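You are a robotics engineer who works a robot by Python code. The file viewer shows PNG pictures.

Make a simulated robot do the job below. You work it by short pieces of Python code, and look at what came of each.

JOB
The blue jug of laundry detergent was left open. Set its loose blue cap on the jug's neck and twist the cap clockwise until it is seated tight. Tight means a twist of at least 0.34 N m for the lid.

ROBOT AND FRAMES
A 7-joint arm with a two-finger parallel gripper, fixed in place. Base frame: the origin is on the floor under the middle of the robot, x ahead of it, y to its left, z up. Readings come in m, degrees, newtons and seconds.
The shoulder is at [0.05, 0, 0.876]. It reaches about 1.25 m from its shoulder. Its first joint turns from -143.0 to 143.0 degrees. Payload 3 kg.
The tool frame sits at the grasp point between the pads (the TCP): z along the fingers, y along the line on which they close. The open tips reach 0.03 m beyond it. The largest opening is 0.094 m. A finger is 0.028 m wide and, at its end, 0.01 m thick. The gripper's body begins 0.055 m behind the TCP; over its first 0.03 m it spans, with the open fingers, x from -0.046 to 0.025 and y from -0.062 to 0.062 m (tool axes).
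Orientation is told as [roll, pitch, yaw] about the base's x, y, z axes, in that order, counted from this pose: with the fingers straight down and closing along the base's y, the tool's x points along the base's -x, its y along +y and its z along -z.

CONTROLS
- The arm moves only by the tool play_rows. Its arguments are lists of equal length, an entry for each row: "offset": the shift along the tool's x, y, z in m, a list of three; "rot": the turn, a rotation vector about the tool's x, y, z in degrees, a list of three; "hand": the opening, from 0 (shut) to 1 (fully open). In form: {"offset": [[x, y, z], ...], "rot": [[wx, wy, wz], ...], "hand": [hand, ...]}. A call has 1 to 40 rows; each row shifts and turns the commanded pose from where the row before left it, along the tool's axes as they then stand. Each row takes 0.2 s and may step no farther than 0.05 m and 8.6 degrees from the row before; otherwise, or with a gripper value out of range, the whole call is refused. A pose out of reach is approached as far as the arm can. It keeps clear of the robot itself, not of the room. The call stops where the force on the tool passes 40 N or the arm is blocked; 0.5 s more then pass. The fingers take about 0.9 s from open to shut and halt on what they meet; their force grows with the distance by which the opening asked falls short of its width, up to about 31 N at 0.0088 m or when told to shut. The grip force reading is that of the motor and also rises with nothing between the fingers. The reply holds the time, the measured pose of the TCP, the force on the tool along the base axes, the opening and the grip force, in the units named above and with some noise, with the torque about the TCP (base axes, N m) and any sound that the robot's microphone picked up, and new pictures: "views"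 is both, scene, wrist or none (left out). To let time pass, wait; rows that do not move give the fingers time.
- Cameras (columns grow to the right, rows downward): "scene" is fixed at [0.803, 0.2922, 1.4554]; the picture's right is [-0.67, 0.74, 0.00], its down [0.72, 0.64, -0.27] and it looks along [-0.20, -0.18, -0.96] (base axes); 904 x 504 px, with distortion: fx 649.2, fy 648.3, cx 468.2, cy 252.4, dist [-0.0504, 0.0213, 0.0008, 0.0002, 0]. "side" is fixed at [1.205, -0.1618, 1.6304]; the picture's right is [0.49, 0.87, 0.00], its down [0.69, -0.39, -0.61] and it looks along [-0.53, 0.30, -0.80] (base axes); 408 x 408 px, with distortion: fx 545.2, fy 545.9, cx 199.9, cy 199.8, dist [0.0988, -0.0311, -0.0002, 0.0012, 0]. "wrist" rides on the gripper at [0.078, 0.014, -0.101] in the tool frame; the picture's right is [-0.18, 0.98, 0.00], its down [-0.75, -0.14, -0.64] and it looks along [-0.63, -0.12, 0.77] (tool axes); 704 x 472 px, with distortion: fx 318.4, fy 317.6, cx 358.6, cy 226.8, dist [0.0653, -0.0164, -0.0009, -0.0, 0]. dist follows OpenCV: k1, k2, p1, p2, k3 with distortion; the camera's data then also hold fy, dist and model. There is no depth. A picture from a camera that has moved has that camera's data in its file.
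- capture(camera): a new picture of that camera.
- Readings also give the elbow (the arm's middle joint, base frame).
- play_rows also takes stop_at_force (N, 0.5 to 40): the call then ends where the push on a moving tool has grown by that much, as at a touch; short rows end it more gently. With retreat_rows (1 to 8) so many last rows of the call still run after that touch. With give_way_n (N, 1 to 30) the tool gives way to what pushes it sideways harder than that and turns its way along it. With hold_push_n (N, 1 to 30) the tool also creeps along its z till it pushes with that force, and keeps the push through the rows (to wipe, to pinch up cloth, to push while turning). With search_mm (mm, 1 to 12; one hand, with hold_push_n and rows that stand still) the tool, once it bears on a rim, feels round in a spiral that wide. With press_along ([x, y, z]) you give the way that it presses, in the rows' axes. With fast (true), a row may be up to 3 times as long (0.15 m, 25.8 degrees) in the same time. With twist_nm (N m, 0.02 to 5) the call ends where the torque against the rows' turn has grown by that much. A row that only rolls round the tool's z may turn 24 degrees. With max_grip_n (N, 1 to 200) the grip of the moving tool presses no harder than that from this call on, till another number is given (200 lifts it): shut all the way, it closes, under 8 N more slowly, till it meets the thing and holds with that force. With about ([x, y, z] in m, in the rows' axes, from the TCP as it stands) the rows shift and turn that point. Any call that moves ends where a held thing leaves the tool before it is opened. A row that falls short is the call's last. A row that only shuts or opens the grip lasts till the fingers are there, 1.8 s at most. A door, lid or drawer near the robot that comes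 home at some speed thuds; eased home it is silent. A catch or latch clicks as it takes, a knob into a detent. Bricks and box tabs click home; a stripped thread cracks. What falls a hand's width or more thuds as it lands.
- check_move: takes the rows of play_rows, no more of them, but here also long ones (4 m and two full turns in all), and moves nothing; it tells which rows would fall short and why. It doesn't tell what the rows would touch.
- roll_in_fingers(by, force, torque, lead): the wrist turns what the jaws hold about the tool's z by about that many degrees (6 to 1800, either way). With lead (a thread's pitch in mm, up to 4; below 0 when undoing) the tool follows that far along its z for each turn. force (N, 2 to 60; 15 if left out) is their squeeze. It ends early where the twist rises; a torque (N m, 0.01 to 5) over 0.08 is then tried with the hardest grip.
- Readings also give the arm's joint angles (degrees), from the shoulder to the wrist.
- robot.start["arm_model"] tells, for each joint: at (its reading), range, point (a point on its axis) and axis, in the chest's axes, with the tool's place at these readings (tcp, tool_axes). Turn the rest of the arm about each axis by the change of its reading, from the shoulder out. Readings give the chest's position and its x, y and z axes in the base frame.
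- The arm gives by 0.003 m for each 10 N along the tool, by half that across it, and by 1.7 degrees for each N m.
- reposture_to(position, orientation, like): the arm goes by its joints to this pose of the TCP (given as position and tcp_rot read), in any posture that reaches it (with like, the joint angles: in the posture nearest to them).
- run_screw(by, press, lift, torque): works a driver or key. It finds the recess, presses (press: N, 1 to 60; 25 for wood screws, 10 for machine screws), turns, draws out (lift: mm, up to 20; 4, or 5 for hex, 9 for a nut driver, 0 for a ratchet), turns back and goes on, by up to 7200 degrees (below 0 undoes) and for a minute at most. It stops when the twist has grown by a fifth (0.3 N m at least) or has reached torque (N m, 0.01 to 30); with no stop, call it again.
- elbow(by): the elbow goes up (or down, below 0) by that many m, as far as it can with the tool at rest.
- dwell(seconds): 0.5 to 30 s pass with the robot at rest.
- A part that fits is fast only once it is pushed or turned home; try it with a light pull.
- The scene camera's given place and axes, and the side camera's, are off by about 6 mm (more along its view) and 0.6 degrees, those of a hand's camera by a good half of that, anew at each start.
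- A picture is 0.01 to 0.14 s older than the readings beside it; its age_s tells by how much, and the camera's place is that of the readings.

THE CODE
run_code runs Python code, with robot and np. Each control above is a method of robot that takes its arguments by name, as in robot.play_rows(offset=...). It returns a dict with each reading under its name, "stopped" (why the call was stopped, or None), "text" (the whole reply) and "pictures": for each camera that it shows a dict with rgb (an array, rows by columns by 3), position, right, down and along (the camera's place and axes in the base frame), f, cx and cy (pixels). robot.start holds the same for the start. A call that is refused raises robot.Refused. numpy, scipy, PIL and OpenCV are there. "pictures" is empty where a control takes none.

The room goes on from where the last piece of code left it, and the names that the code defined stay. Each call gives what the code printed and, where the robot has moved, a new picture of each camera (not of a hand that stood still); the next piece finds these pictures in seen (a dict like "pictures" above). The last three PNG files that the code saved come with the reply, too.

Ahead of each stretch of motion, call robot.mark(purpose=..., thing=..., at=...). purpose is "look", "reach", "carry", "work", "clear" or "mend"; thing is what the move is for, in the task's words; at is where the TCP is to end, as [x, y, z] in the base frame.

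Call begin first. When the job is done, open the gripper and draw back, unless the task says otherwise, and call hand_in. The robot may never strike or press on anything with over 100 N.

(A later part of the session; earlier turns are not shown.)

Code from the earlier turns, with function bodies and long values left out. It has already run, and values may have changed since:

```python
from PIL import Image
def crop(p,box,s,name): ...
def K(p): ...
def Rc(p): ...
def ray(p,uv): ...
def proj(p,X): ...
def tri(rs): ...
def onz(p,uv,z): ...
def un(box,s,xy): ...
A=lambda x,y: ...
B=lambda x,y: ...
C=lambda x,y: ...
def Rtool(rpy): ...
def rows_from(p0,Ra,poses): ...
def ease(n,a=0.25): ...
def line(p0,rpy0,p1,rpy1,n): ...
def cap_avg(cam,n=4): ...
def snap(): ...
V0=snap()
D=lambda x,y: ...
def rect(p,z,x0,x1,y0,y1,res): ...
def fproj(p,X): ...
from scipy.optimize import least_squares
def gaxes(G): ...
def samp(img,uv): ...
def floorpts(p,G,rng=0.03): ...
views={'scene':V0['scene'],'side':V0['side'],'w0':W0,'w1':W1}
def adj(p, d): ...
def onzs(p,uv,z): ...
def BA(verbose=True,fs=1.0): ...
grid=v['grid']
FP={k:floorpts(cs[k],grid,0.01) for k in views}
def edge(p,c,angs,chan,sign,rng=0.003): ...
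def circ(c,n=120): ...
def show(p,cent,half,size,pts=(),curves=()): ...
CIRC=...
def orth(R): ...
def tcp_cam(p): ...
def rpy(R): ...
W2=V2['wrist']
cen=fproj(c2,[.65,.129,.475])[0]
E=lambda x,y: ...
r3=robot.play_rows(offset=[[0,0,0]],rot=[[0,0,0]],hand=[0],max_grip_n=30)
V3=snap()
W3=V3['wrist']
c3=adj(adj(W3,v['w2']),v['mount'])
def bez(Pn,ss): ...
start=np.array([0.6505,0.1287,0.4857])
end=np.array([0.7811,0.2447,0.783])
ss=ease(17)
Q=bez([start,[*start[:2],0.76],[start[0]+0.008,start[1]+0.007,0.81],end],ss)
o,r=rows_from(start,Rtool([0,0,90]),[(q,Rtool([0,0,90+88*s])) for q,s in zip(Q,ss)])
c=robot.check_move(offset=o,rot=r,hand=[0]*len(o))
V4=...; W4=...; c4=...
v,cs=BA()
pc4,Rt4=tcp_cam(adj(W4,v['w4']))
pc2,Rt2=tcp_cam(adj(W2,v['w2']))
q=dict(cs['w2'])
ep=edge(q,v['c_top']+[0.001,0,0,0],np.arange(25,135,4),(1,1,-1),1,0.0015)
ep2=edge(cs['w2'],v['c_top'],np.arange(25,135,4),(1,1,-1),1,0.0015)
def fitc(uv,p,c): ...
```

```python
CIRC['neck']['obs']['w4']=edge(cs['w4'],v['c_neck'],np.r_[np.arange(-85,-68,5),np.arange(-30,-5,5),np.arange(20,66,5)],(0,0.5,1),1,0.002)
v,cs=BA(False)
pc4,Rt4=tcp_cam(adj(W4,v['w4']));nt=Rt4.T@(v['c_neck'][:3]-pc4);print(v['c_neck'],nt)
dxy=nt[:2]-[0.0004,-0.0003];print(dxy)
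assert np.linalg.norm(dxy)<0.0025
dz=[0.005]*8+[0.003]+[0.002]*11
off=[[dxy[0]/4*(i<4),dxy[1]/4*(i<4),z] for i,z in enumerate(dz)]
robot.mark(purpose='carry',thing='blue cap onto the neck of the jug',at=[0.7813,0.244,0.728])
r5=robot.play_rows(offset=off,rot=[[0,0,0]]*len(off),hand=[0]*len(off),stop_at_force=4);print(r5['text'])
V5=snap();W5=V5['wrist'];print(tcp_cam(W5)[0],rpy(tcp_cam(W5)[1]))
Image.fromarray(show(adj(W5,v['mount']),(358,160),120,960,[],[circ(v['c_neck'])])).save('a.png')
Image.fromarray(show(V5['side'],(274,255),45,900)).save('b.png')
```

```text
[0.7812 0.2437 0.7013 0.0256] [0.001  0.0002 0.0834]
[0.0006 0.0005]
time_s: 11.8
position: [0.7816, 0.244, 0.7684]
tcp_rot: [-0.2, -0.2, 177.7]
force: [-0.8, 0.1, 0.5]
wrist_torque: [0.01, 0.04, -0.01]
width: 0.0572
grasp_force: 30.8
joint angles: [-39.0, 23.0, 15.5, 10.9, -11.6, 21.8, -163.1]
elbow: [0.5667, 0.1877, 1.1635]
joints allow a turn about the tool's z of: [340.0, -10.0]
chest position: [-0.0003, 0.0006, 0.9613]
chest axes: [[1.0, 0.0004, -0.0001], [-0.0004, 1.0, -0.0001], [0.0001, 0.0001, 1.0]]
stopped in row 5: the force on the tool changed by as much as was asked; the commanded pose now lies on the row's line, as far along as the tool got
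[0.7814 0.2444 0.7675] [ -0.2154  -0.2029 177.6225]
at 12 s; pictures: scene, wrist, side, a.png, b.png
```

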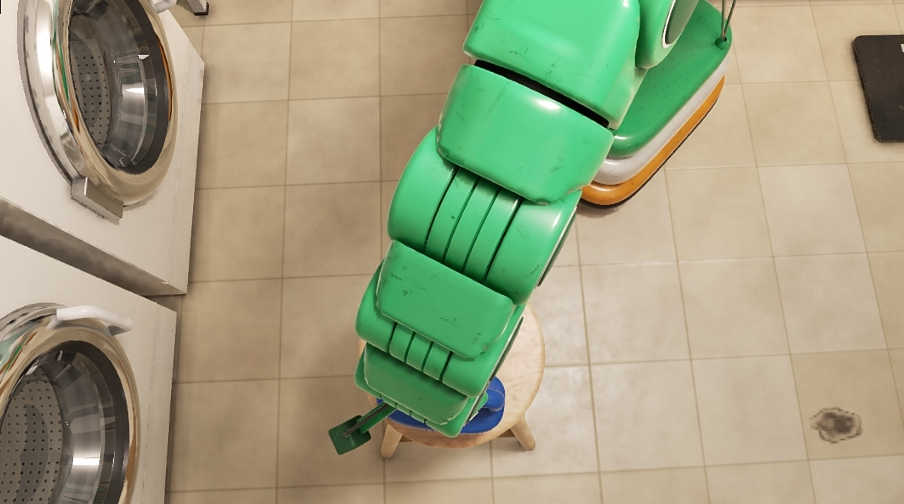

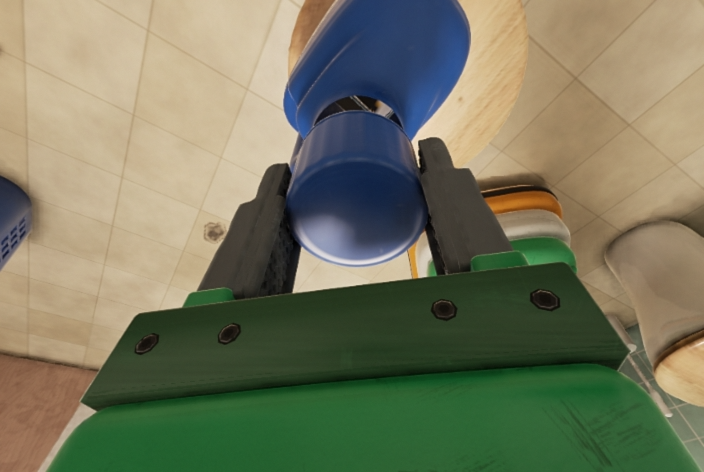

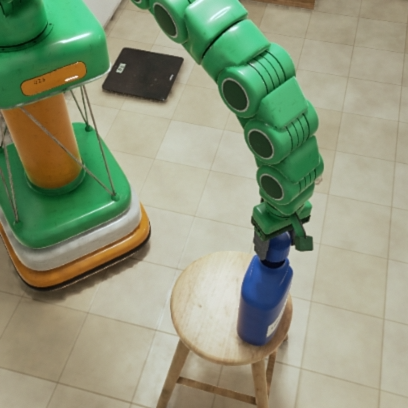

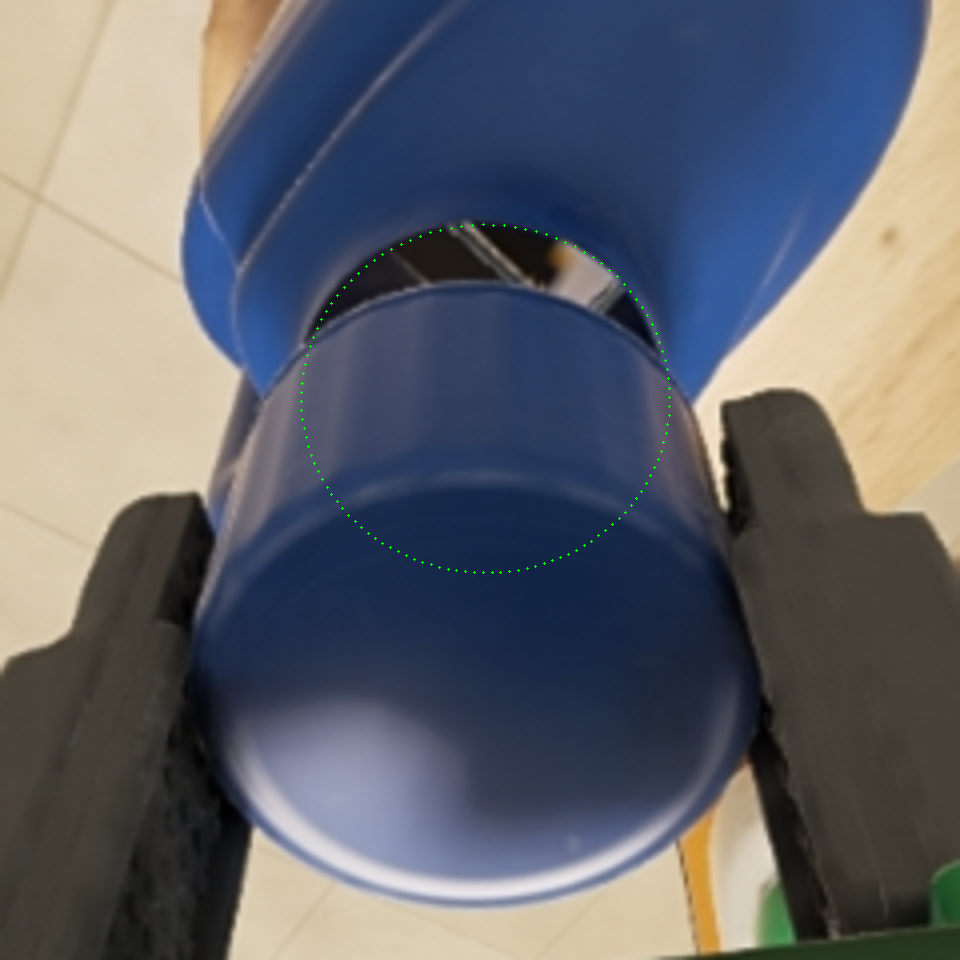

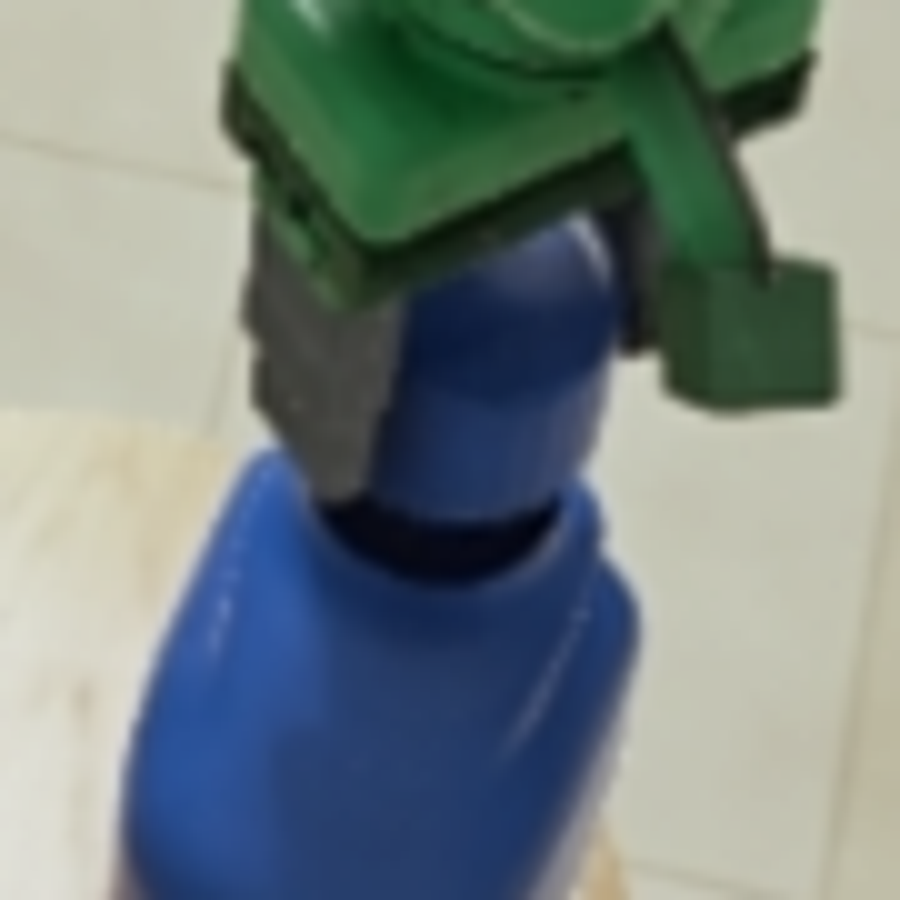

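```python
c5=adj(W5,v['mount'])
views['w5']=W5;FP['w5']=floorpts(c5,grid,0.012)
CIRC['neck']['obs']['w5']=edge(c5,v['c_neck'],np.r_[np.arange(-76,-66,3),np.arange(-26,-5,5),np.arange(12,48,5)],(0,0.5,1),1,0.002)
v,cs=BA(False)
pc5,Rt5=tcp_cam(adj(W5,v['w5']));nt=Rt5.T@(v['c_neck'][:3]-pc5);print(pc5,v['c_neck'],nt)
dxy=nt[:2]-[0.0004,-0.0003];print(dxy)
assert np.linalg.norm(dxy)<0.0015
dz=[0.002,0.003,0.004,0.004,0.004,0.004,0.003]+[0.002]*11
off=[[dxy[0]/4*(i<4),dxy[1]/4*(i<4),z] for i,z in enumerate(dz)]
r6=robot.play_rows(offset=off,rot=[[0,0,0]]*len(off),hand=[0]*len(off),stop_at_force=7);print(r6['text'])
V6=snap();W6=V6['wrist'];print(tcp_cam(W6)[0],rpy(tcp_cam(W6)[1]))
Image.fromarray(show(adj(W6,v['mount']),(358,160),120,960,[],[circ(v['c_neck'])])).save('a.png')
Image.fromarray(show(V6['side'],(274,255),45,900)).save('b.png')
```

```text
[0.7812 0.2439 0.7678] [0.7812 0.2439 0.7013 0.0256] [0.0002 0.0001 0.0666]
[-0.0002  0.0004]
time_s: 15.3
position: [0.7818, 0.2454, 0.7358]
tcp_rot: [0.1, -0.3, 177.8]
force: [-0.8, 0.8, 0.2]
wrist_torque: [-0.14, 0.09, -0.04]
width: 0.0572
grasp_force: 30.3
joint angles: [-38.4, 24.0, 15.1, 10.9, -10.1, 21.0, -163.4]
elbow: [0.5728, 0.1896, 1.1406]
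joints allow a turn about the tool's z of: [340.0, -10.0]
chest position: [-0.0003, 0.0006, 0.9613]
chest axes: [[1.0, 0.0004, -0.0001], [-0.0004, 1.0, -0.0001], [0.0001, 0.0001, 1.0]]
stopped in row 15: the force on the tool changed by as much as was asked; the commanded pose now lies on the row's line, as far along as the tool got
[0.782  0.2441 0.7346] [  0.0489  -0.2412 177.6822]
at 15 s; pictures: scene, wrist, side, a.png, b.png
```

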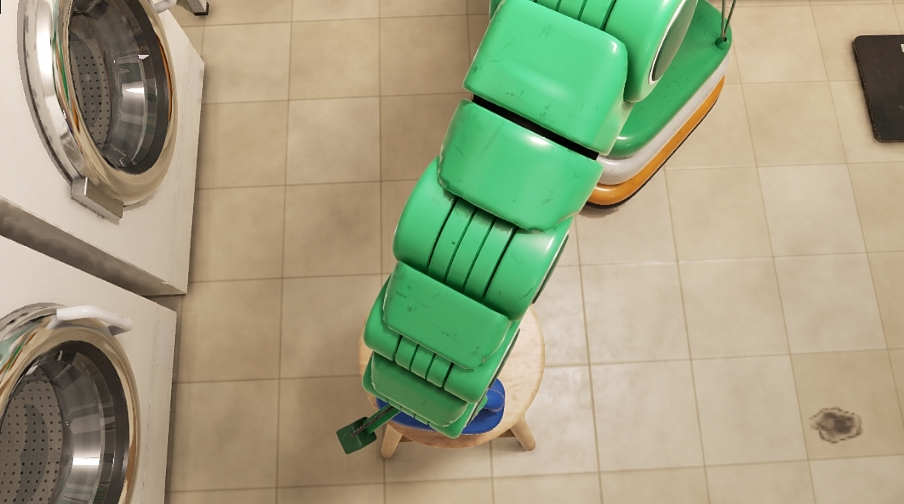

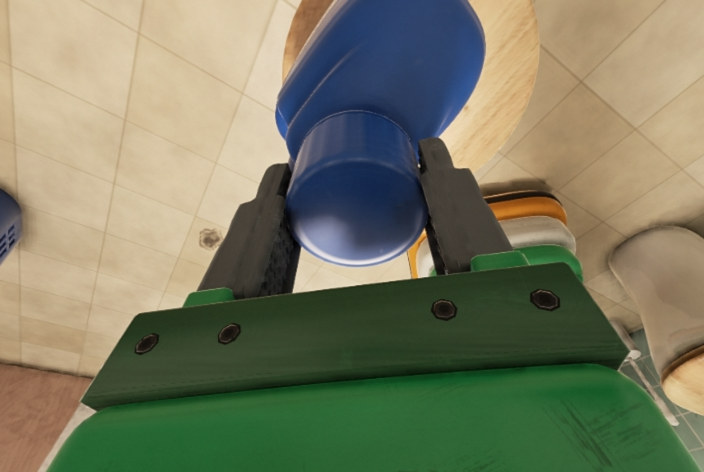

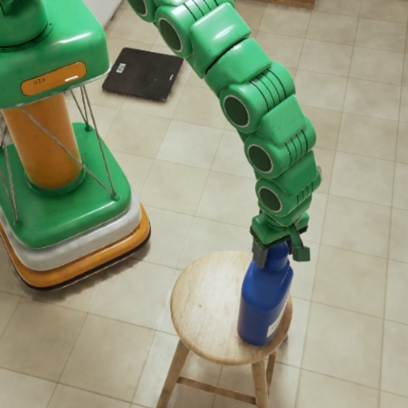

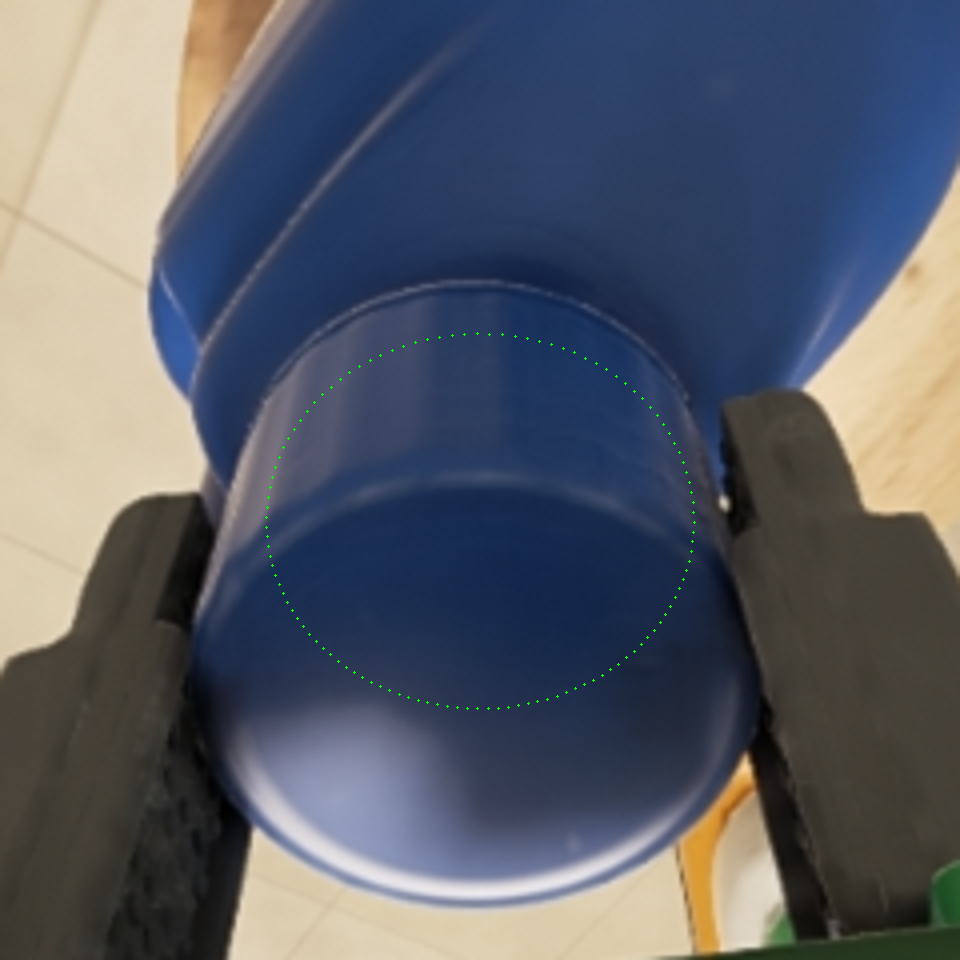

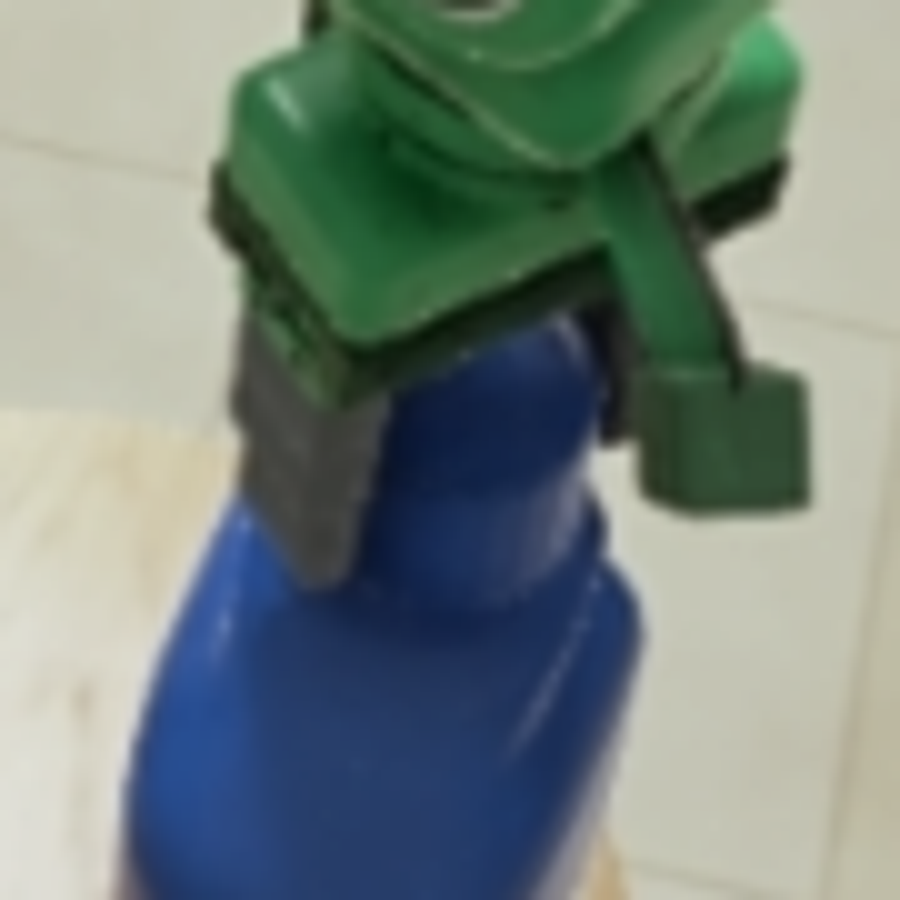

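```python
robot.mark(purpose='work',thing='blue cap: twist clockwise on the neck',at=[0.7815,0.244,0.729])
an=[4,8]+[12]*15+[8,4]
r7=robot.play_rows(offset=[[0,0,0]]*len(an),rot=[[0,0,a] for a in an],hand=[0]*len(an),hold_push_n=12,twist_nm=0.25,max_grip_n=200);print(r7['text'])
V7=snap();W7=V7['wrist'];print(tcp_cam(W7)[0],rpy(tcp_cam(W7)[1]))
Image.fromarray(show(W7,(358,160),120,960)).save('a.png')
Image.fromarray(np.hstack([show(V['side'],(266,285),70,700) for V in(V0,V7)])).save('b.png')
```

```text
time_s: 19.5
position: [0.7819, 0.2442, 0.7334]
tcp_rot: [0.0, -0.2, -25.6]
force: [-1.7, 1.4, 10.1]
wrist_torque: [0.05, 0.02, 0.08]
width: 0.0572
grasp_force: 29.9
joint angles: [-66.6, 30.9, 32.4, 0.5, 2.4, 28.8, 27.3]
elbow: [0.5196, 0.235, 1.0503]
joints allow a turn about the tool's z of: [140.0, -210.0]
chest position: [-0.0004, 0.0005, 0.9613]
chest axes: [[1.0, 0.0004, 0.0], [-0.0004, 1.0, 0.0], [0.0, 0.0, 1.0]]
[0.7846 0.2439 0.7321] [  0.0515  -0.2942 -25.7019]
at 19 s; pictures: scene, wrist, side, a.png, b.png
```

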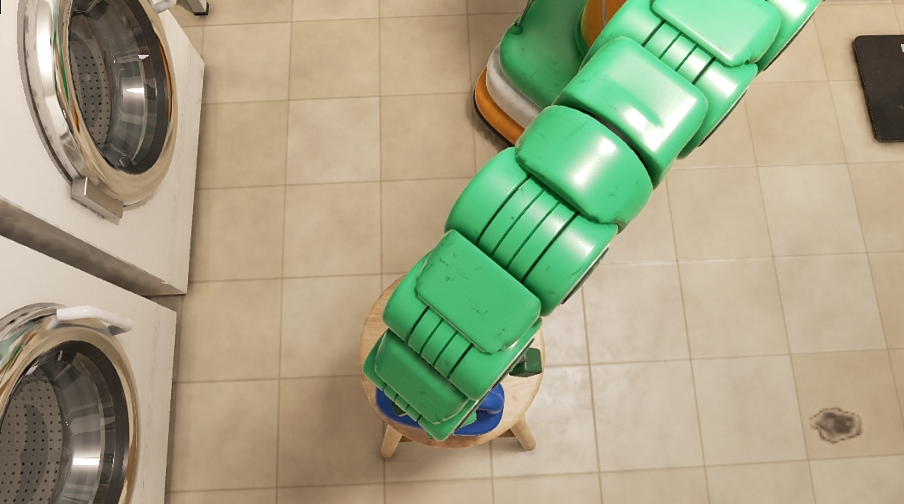

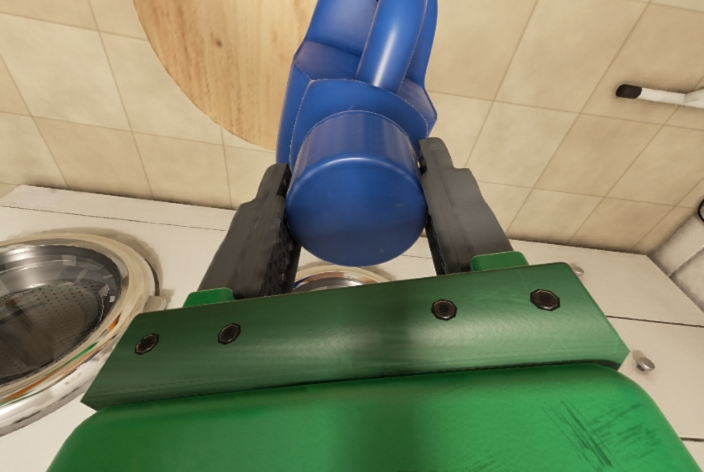

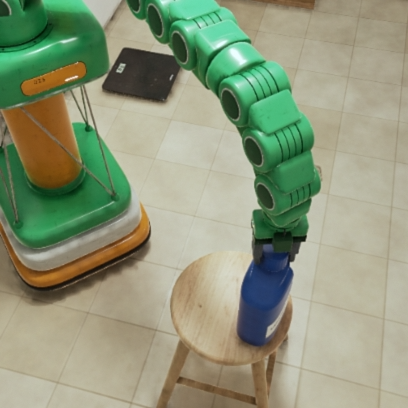

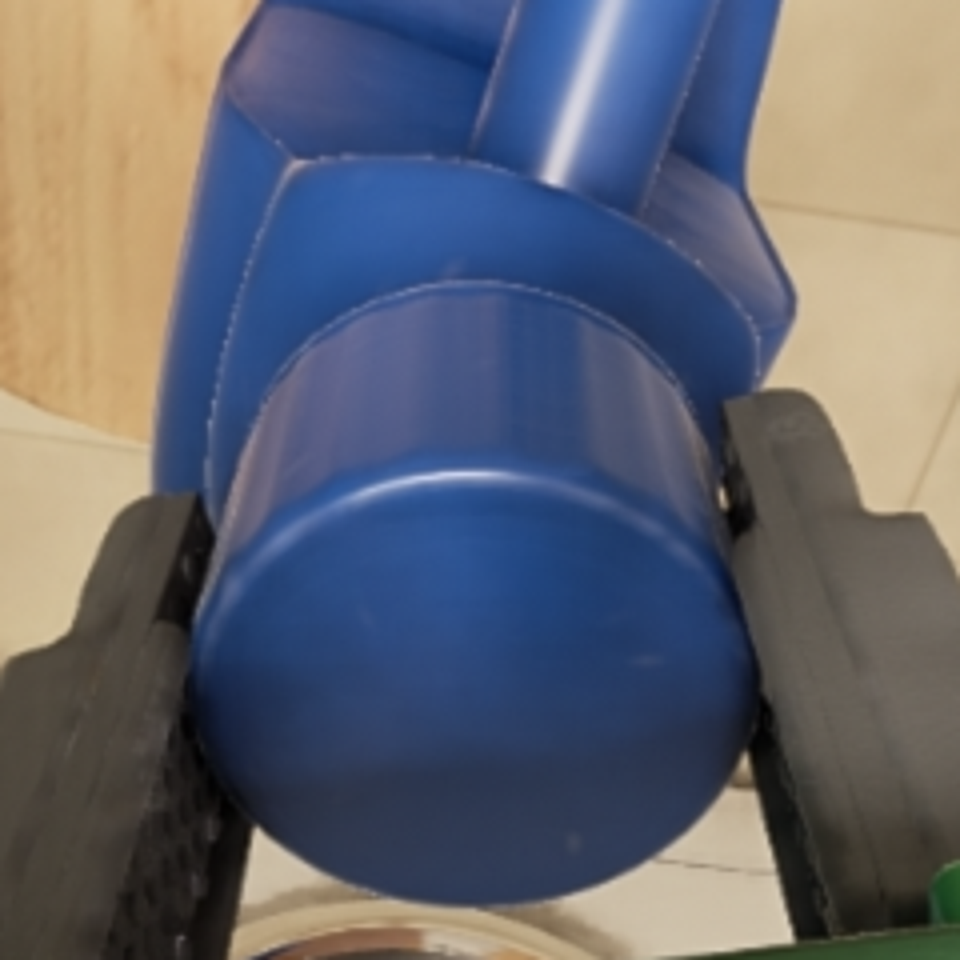

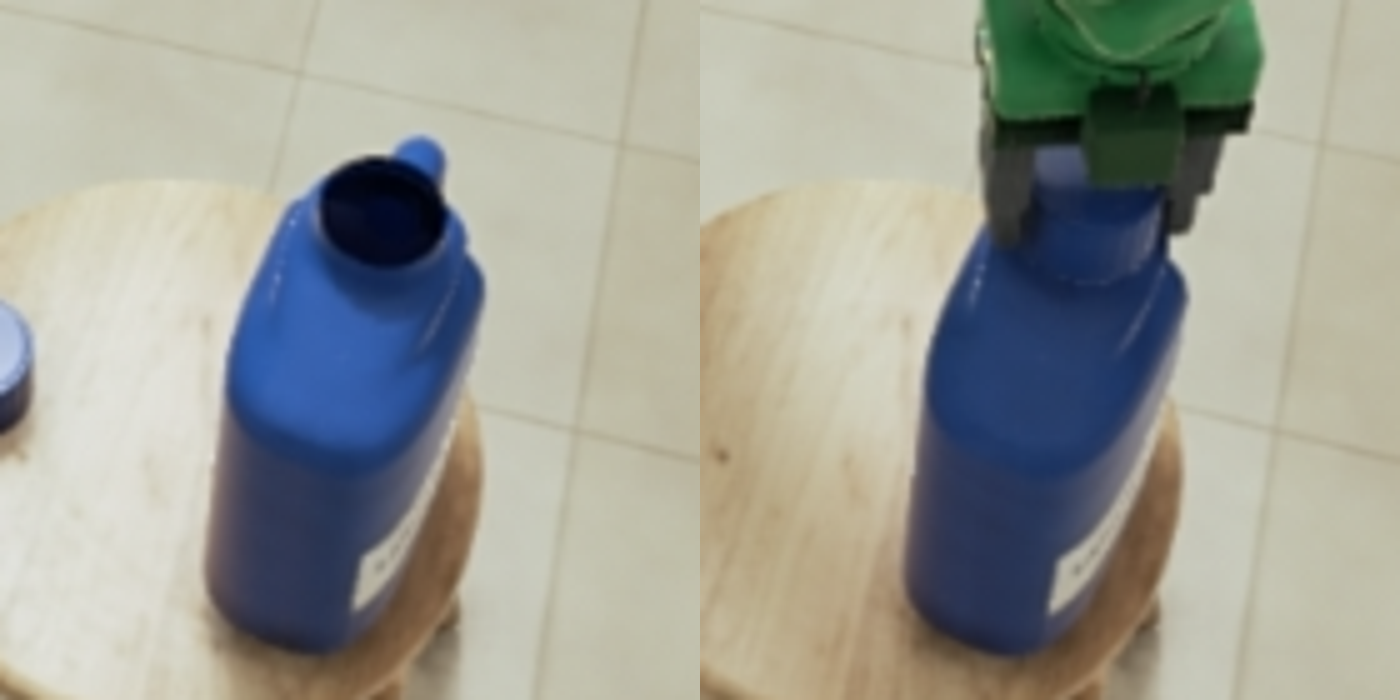

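```python
an=[3]+[6]*21+[3]
r8=robot.play_rows(offset=[[0,0,0]]*len(an),rot=[[0,0,a] for a in an],hand=[0]*len(an),hold_push_n=14,twist_nm=0.35);print(r8['text'])
V8=snap();W8=V8['wrist'];print(tcp_cam(W8)[0],rpy(tcp_cam(W8)[1]))
Image.fromarray(show(W8,(358,160),120,960)).save('a.png')
Image.fromarray(np.hstack([show(V['side'],(266,285),70,700) for V in(V0,V8)])).save('b.png')
```

```text
time_s: 22.3
position: [0.7814, 0.2444, 0.7329]
tcp_rot: [0.2, -0.2, -82.4]
force: [0.3, -0.4, 1.7]
wrist_torque: [0.04, -0.06, -0.19]
width: 0.0572
grasp_force: 30.0
joint angles: [-67.6, 31.7, 33.0, -0.2, 4.5, 29.5, 84.0]
elbow: [0.5213, 0.2384, 1.0431]
joints allow a turn about the tool's z of: [80.0, -270.0]
chest position: [-0.0003, 0.0006, 0.9613]
chest axes: [[1.0, 0.0004, -0.0001], [-0.0004, 1.0, -0.0001], [0.0001, 0.0001, 1.0]]
stopped in row 11: the torque grew by the amount asked; the commanded pose is now the measured one
[0.7823 0.2445 0.7312] [  0.1531  -0.2439 -82.5294]
at 22 s; pictures: scene, wrist, side, a.png, b.png
```

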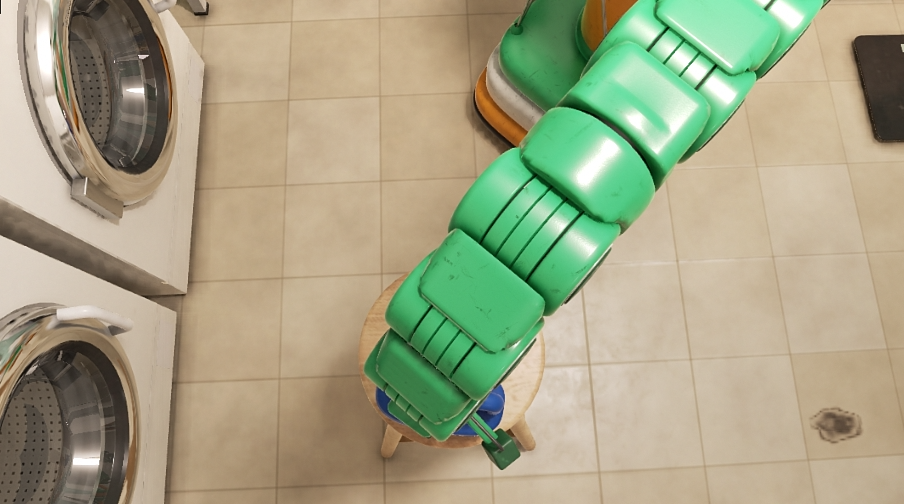

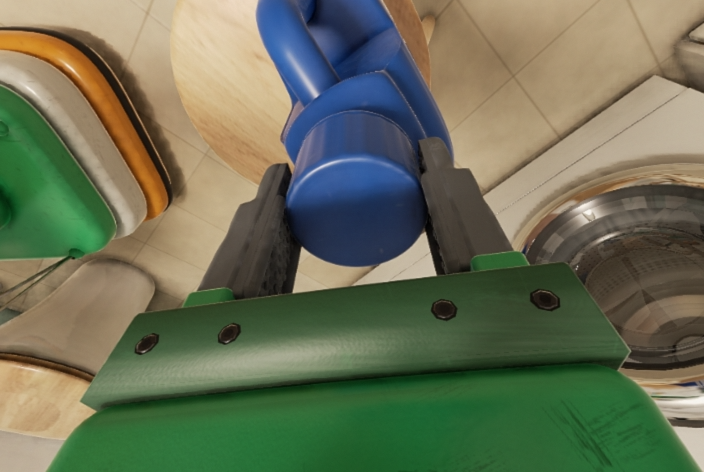

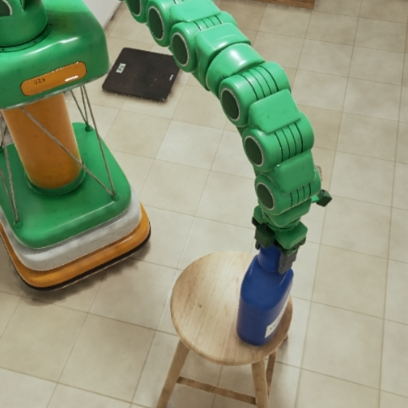

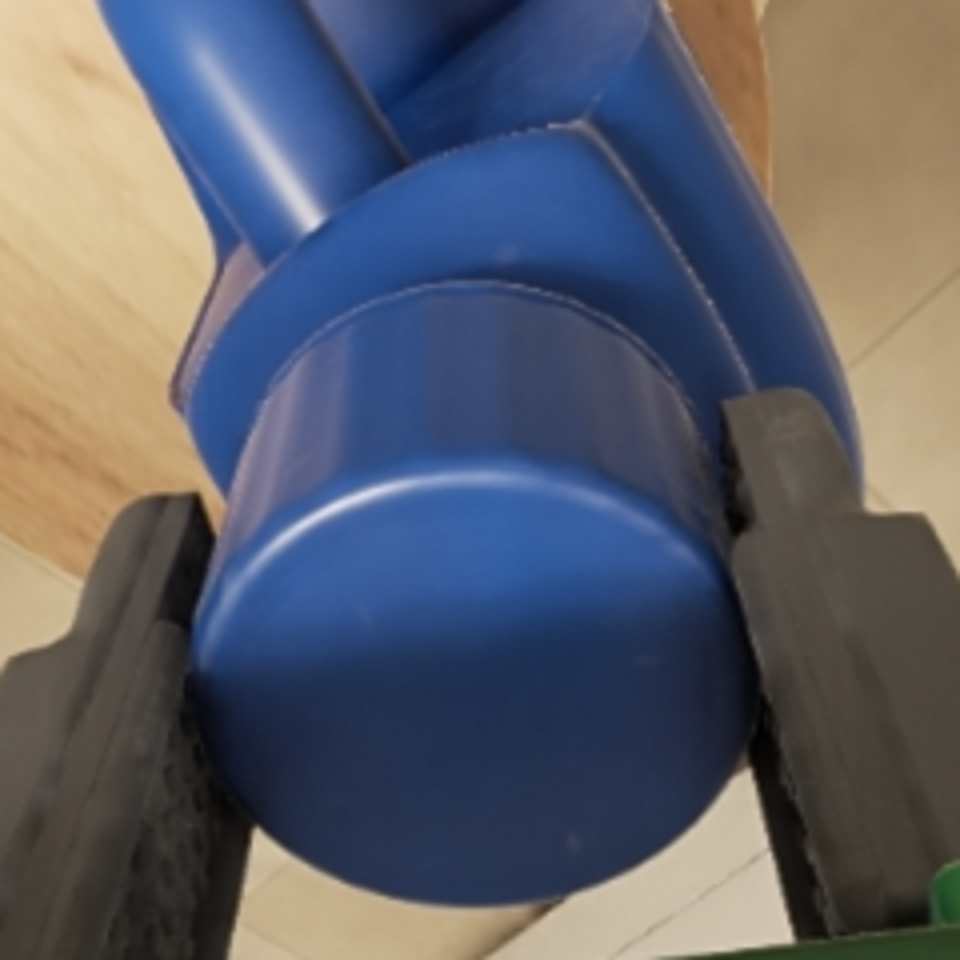

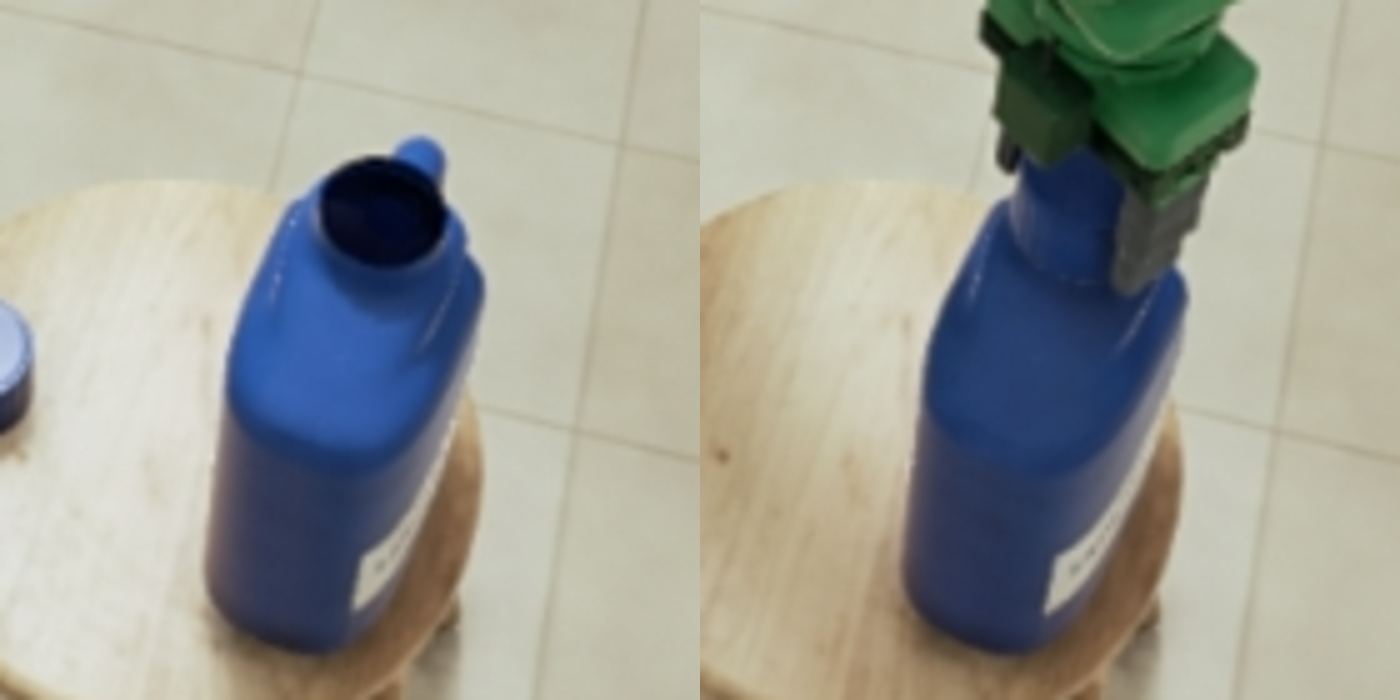

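```python
an=[0,0,0]+[1]*9
r9=robot.play_rows(offset=[[0,0,0]]*len(an),rot=[[0,0,a] for a in an],hand=[0]*len(an),hold_push_n=22,twist_nm=0.78);print(r9['text'])
V9=snap();W9=V9['wrist'];print(tcp_cam(W9)[0],rpy(tcp_cam(W9)[1]))
Image.fromarray(show(W9,(358,160),120,960)).save('a.png')
Image.fromarray(np.hstack([show(V['side'],(266,285),70,700) for V in(V8,V9)])).save('b.png')
```

```text
time_s: 26.4
position: [0.7834, 0.2438, 0.7327]
tcp_rot: [0.2, 0.0, -89.9]
force: [0.4, -0.1, 22.9]
wrist_torque: [-0.04, 0.06, 0.57]
width: 0.0573
grasp_force: 29.9
joint angles: [-67.2, 31.8, 32.8, -0.3, 4.7, 29.6, 91.6]
elbow: [0.523, 0.2383, 1.0417]
joints allow a turn about the tool's z of: [80.0, -280.0]
chest position: [-0.0005, 0.0005, 0.9613]
chest axes: [[1.0, 0.0004, 0.0002], [-0.0004, 1.0, 0.0], [-0.0002, 0.0, 1.0]]
[0.7844 0.2441 0.7328] [  0.1963  -0.0594 -89.9682]
at 26 s; pictures: scene, wrist, side, a.png, b.png
```

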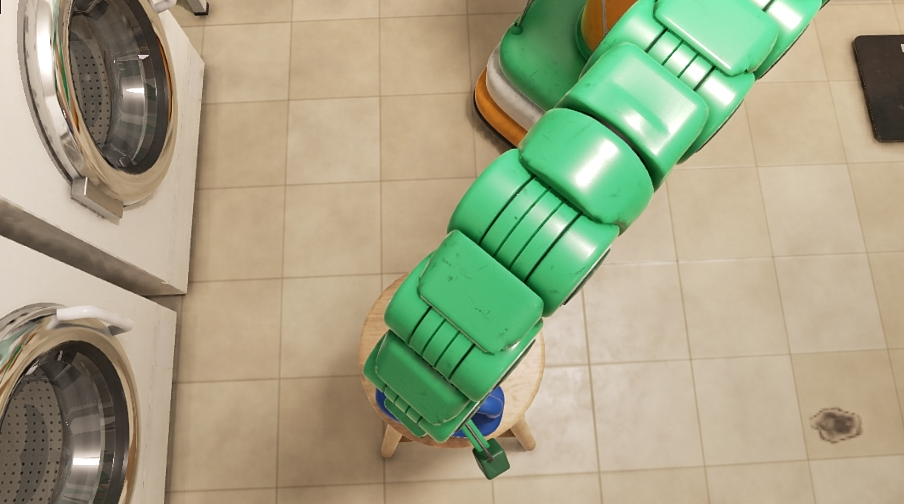

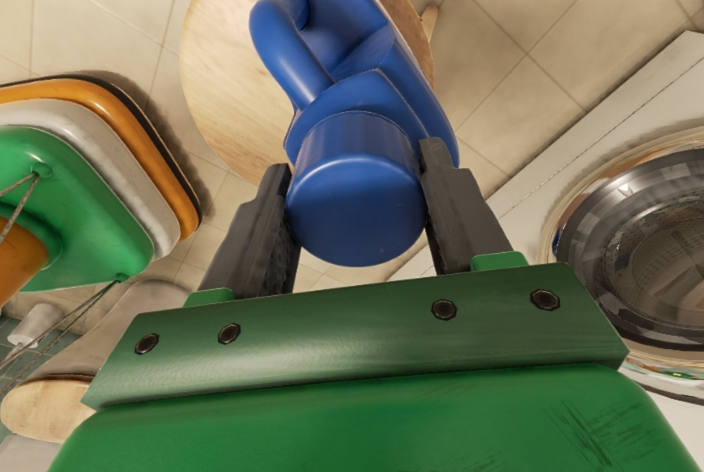

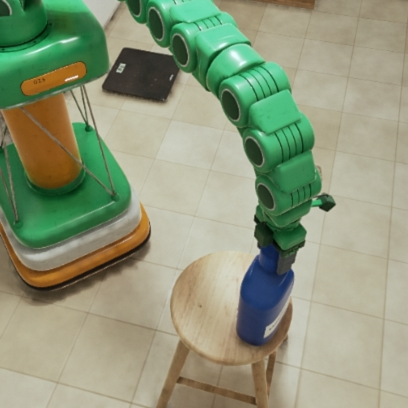

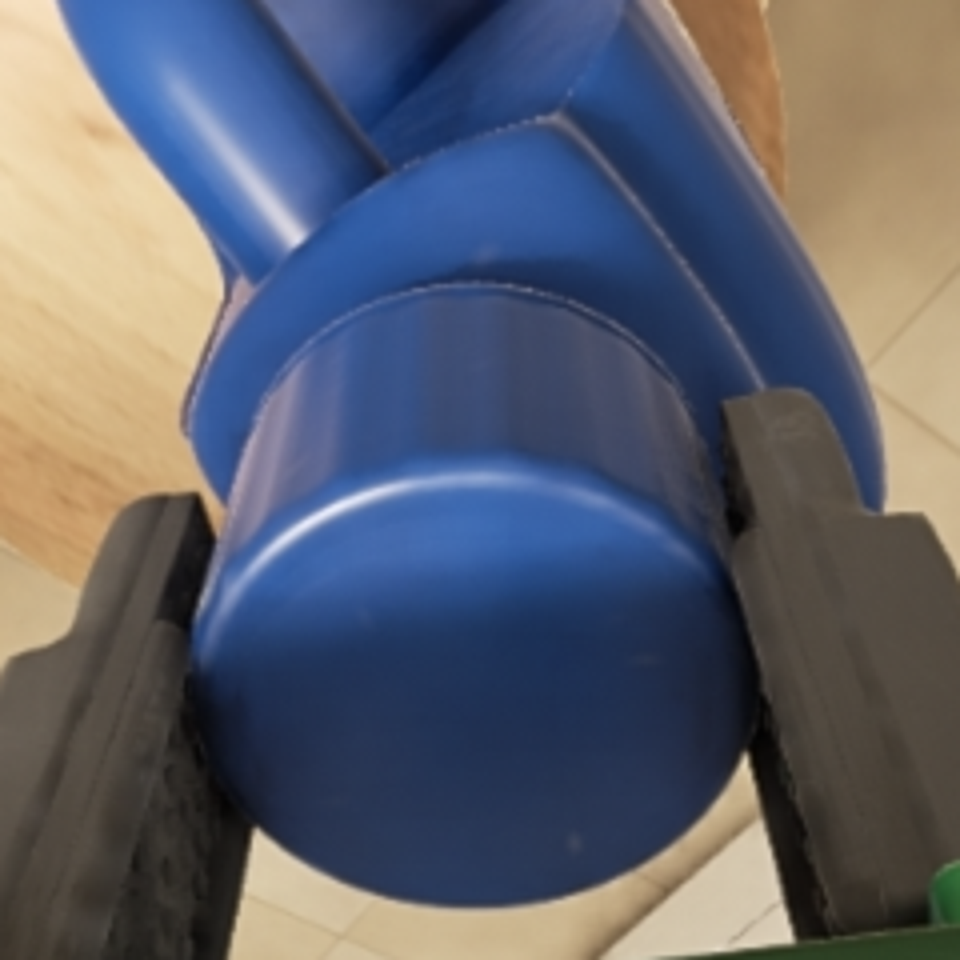

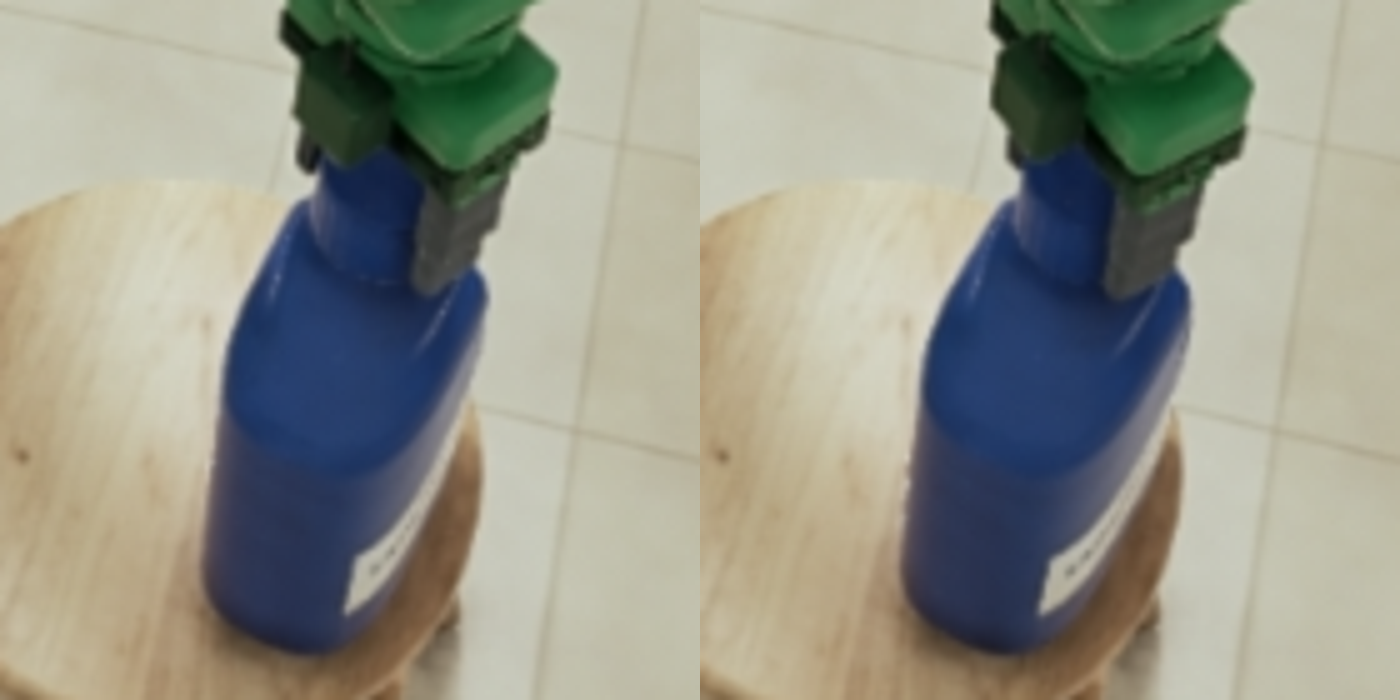

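```python
robot.mark(purpose='work',thing='blue cap: light pull to check that it holds',at=[0.7825,0.244,0.733])
r10=robot.play_rows(offset=[[0,0,-0.003],[0,0,-0.003],[0,0,-0.002],[0,0,0],[0,0,0],[0,0,0]],rot=[[0,0,-0.3],[0,0,-0.3]]+[[0,0,0]]*4,hand=[0]*6);print(r10['text'])
```

```text
time_s: 27.7
position: [0.7832, 0.2433, 0.7328]
tcp_rot: [0.4, 0.0, -90.4]
force: [1.2, 2.5, 0.0]
mean force: [0.88, 2.24, 0.62]
wrist_torque: [0.01, -0.04, 0.08]
width: 0.0573
grasp_force: 29.6
joint angles: [-64.5, 29.4, 31.1, 2.1, -1.7, 27.4, 93.0]
elbow: [0.5282, 0.235, 1.0659]
joints allow a turn about the tool's z of: [80.0, -280.0]
chest position: [-0.0003, 0.0006, 0.9613]
chest axes: [[1.0, 0.0004, -0.0001], [-0.0004, 1.0, -0.0001], [0.0001, 0.0001, 1.0]]
at 28 s; pictures: scene, wrist, side
```

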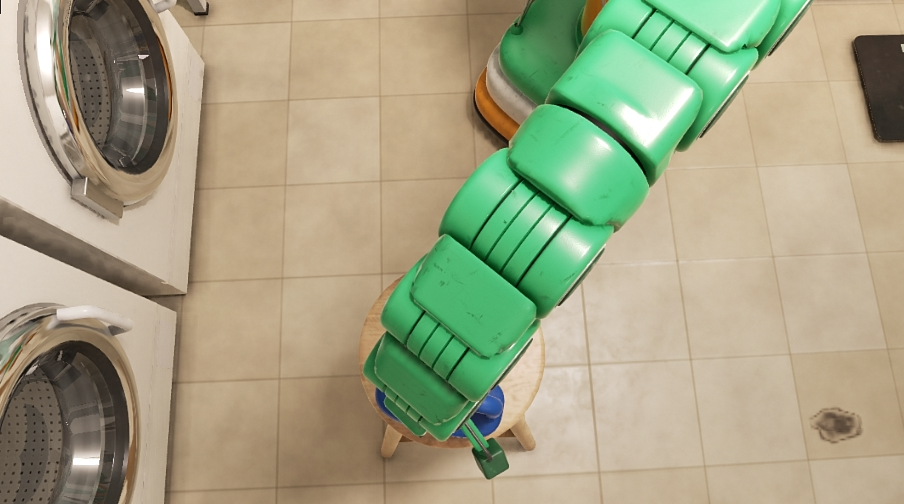

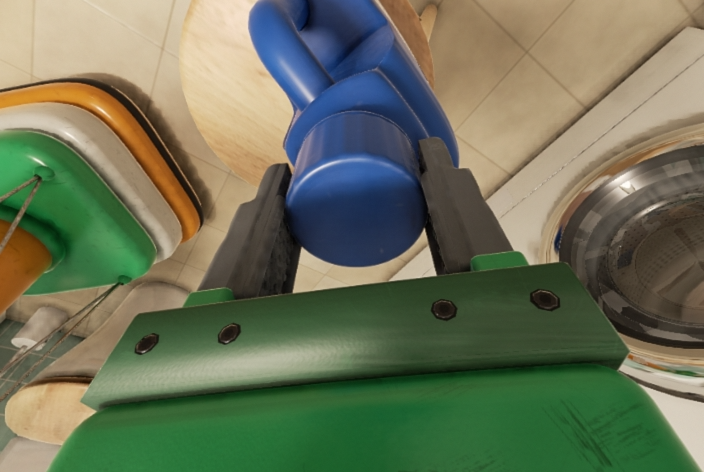

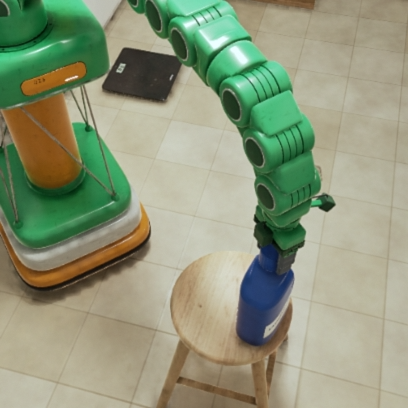

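```python
r11=robot.play_rows(offset=[[0.0004,0.0002,-0.0015],[0,0,0],[0,0,0],[0,0,0]],rot=[[0,0,0]]*4,hand=[0]*4);print(r11['text'])
V11=snap()
Image.fromarray(np.hstack([show(w,(358,160),120,720) for w in (W9,V11['wrist'])])).save('a.png')
```

```text
time_s: 28.6
position: [0.7822, 0.2449, 0.733]
tcp_rot: [0.3, 0.0, -90.4]
force: [0.5, 3.2, -0.7]
mean force: [0.78, 3.13, -0.61]
wrist_torque: [0.06, -0.07, 0.06]
width: 0.0573
grasp_force: 29.9
joint angles: [-63.1, 28.6, 30.3, 2.9, -3.7, 26.7, 93.8]
elbow: [0.5308, 0.2289, 1.074]
joints allow a turn about the tool's z of: [80.0, -280.0]
chest position: [-0.0003, 0.0006, 0.9613]
chest axes: [[1.0, 0.0004, -0.0001], [-0.0004, 1.0, -0.0001], [0.0001, 0.0001, 1.0]]
at 29 s; pictures: scene, wrist, side, a.png
```

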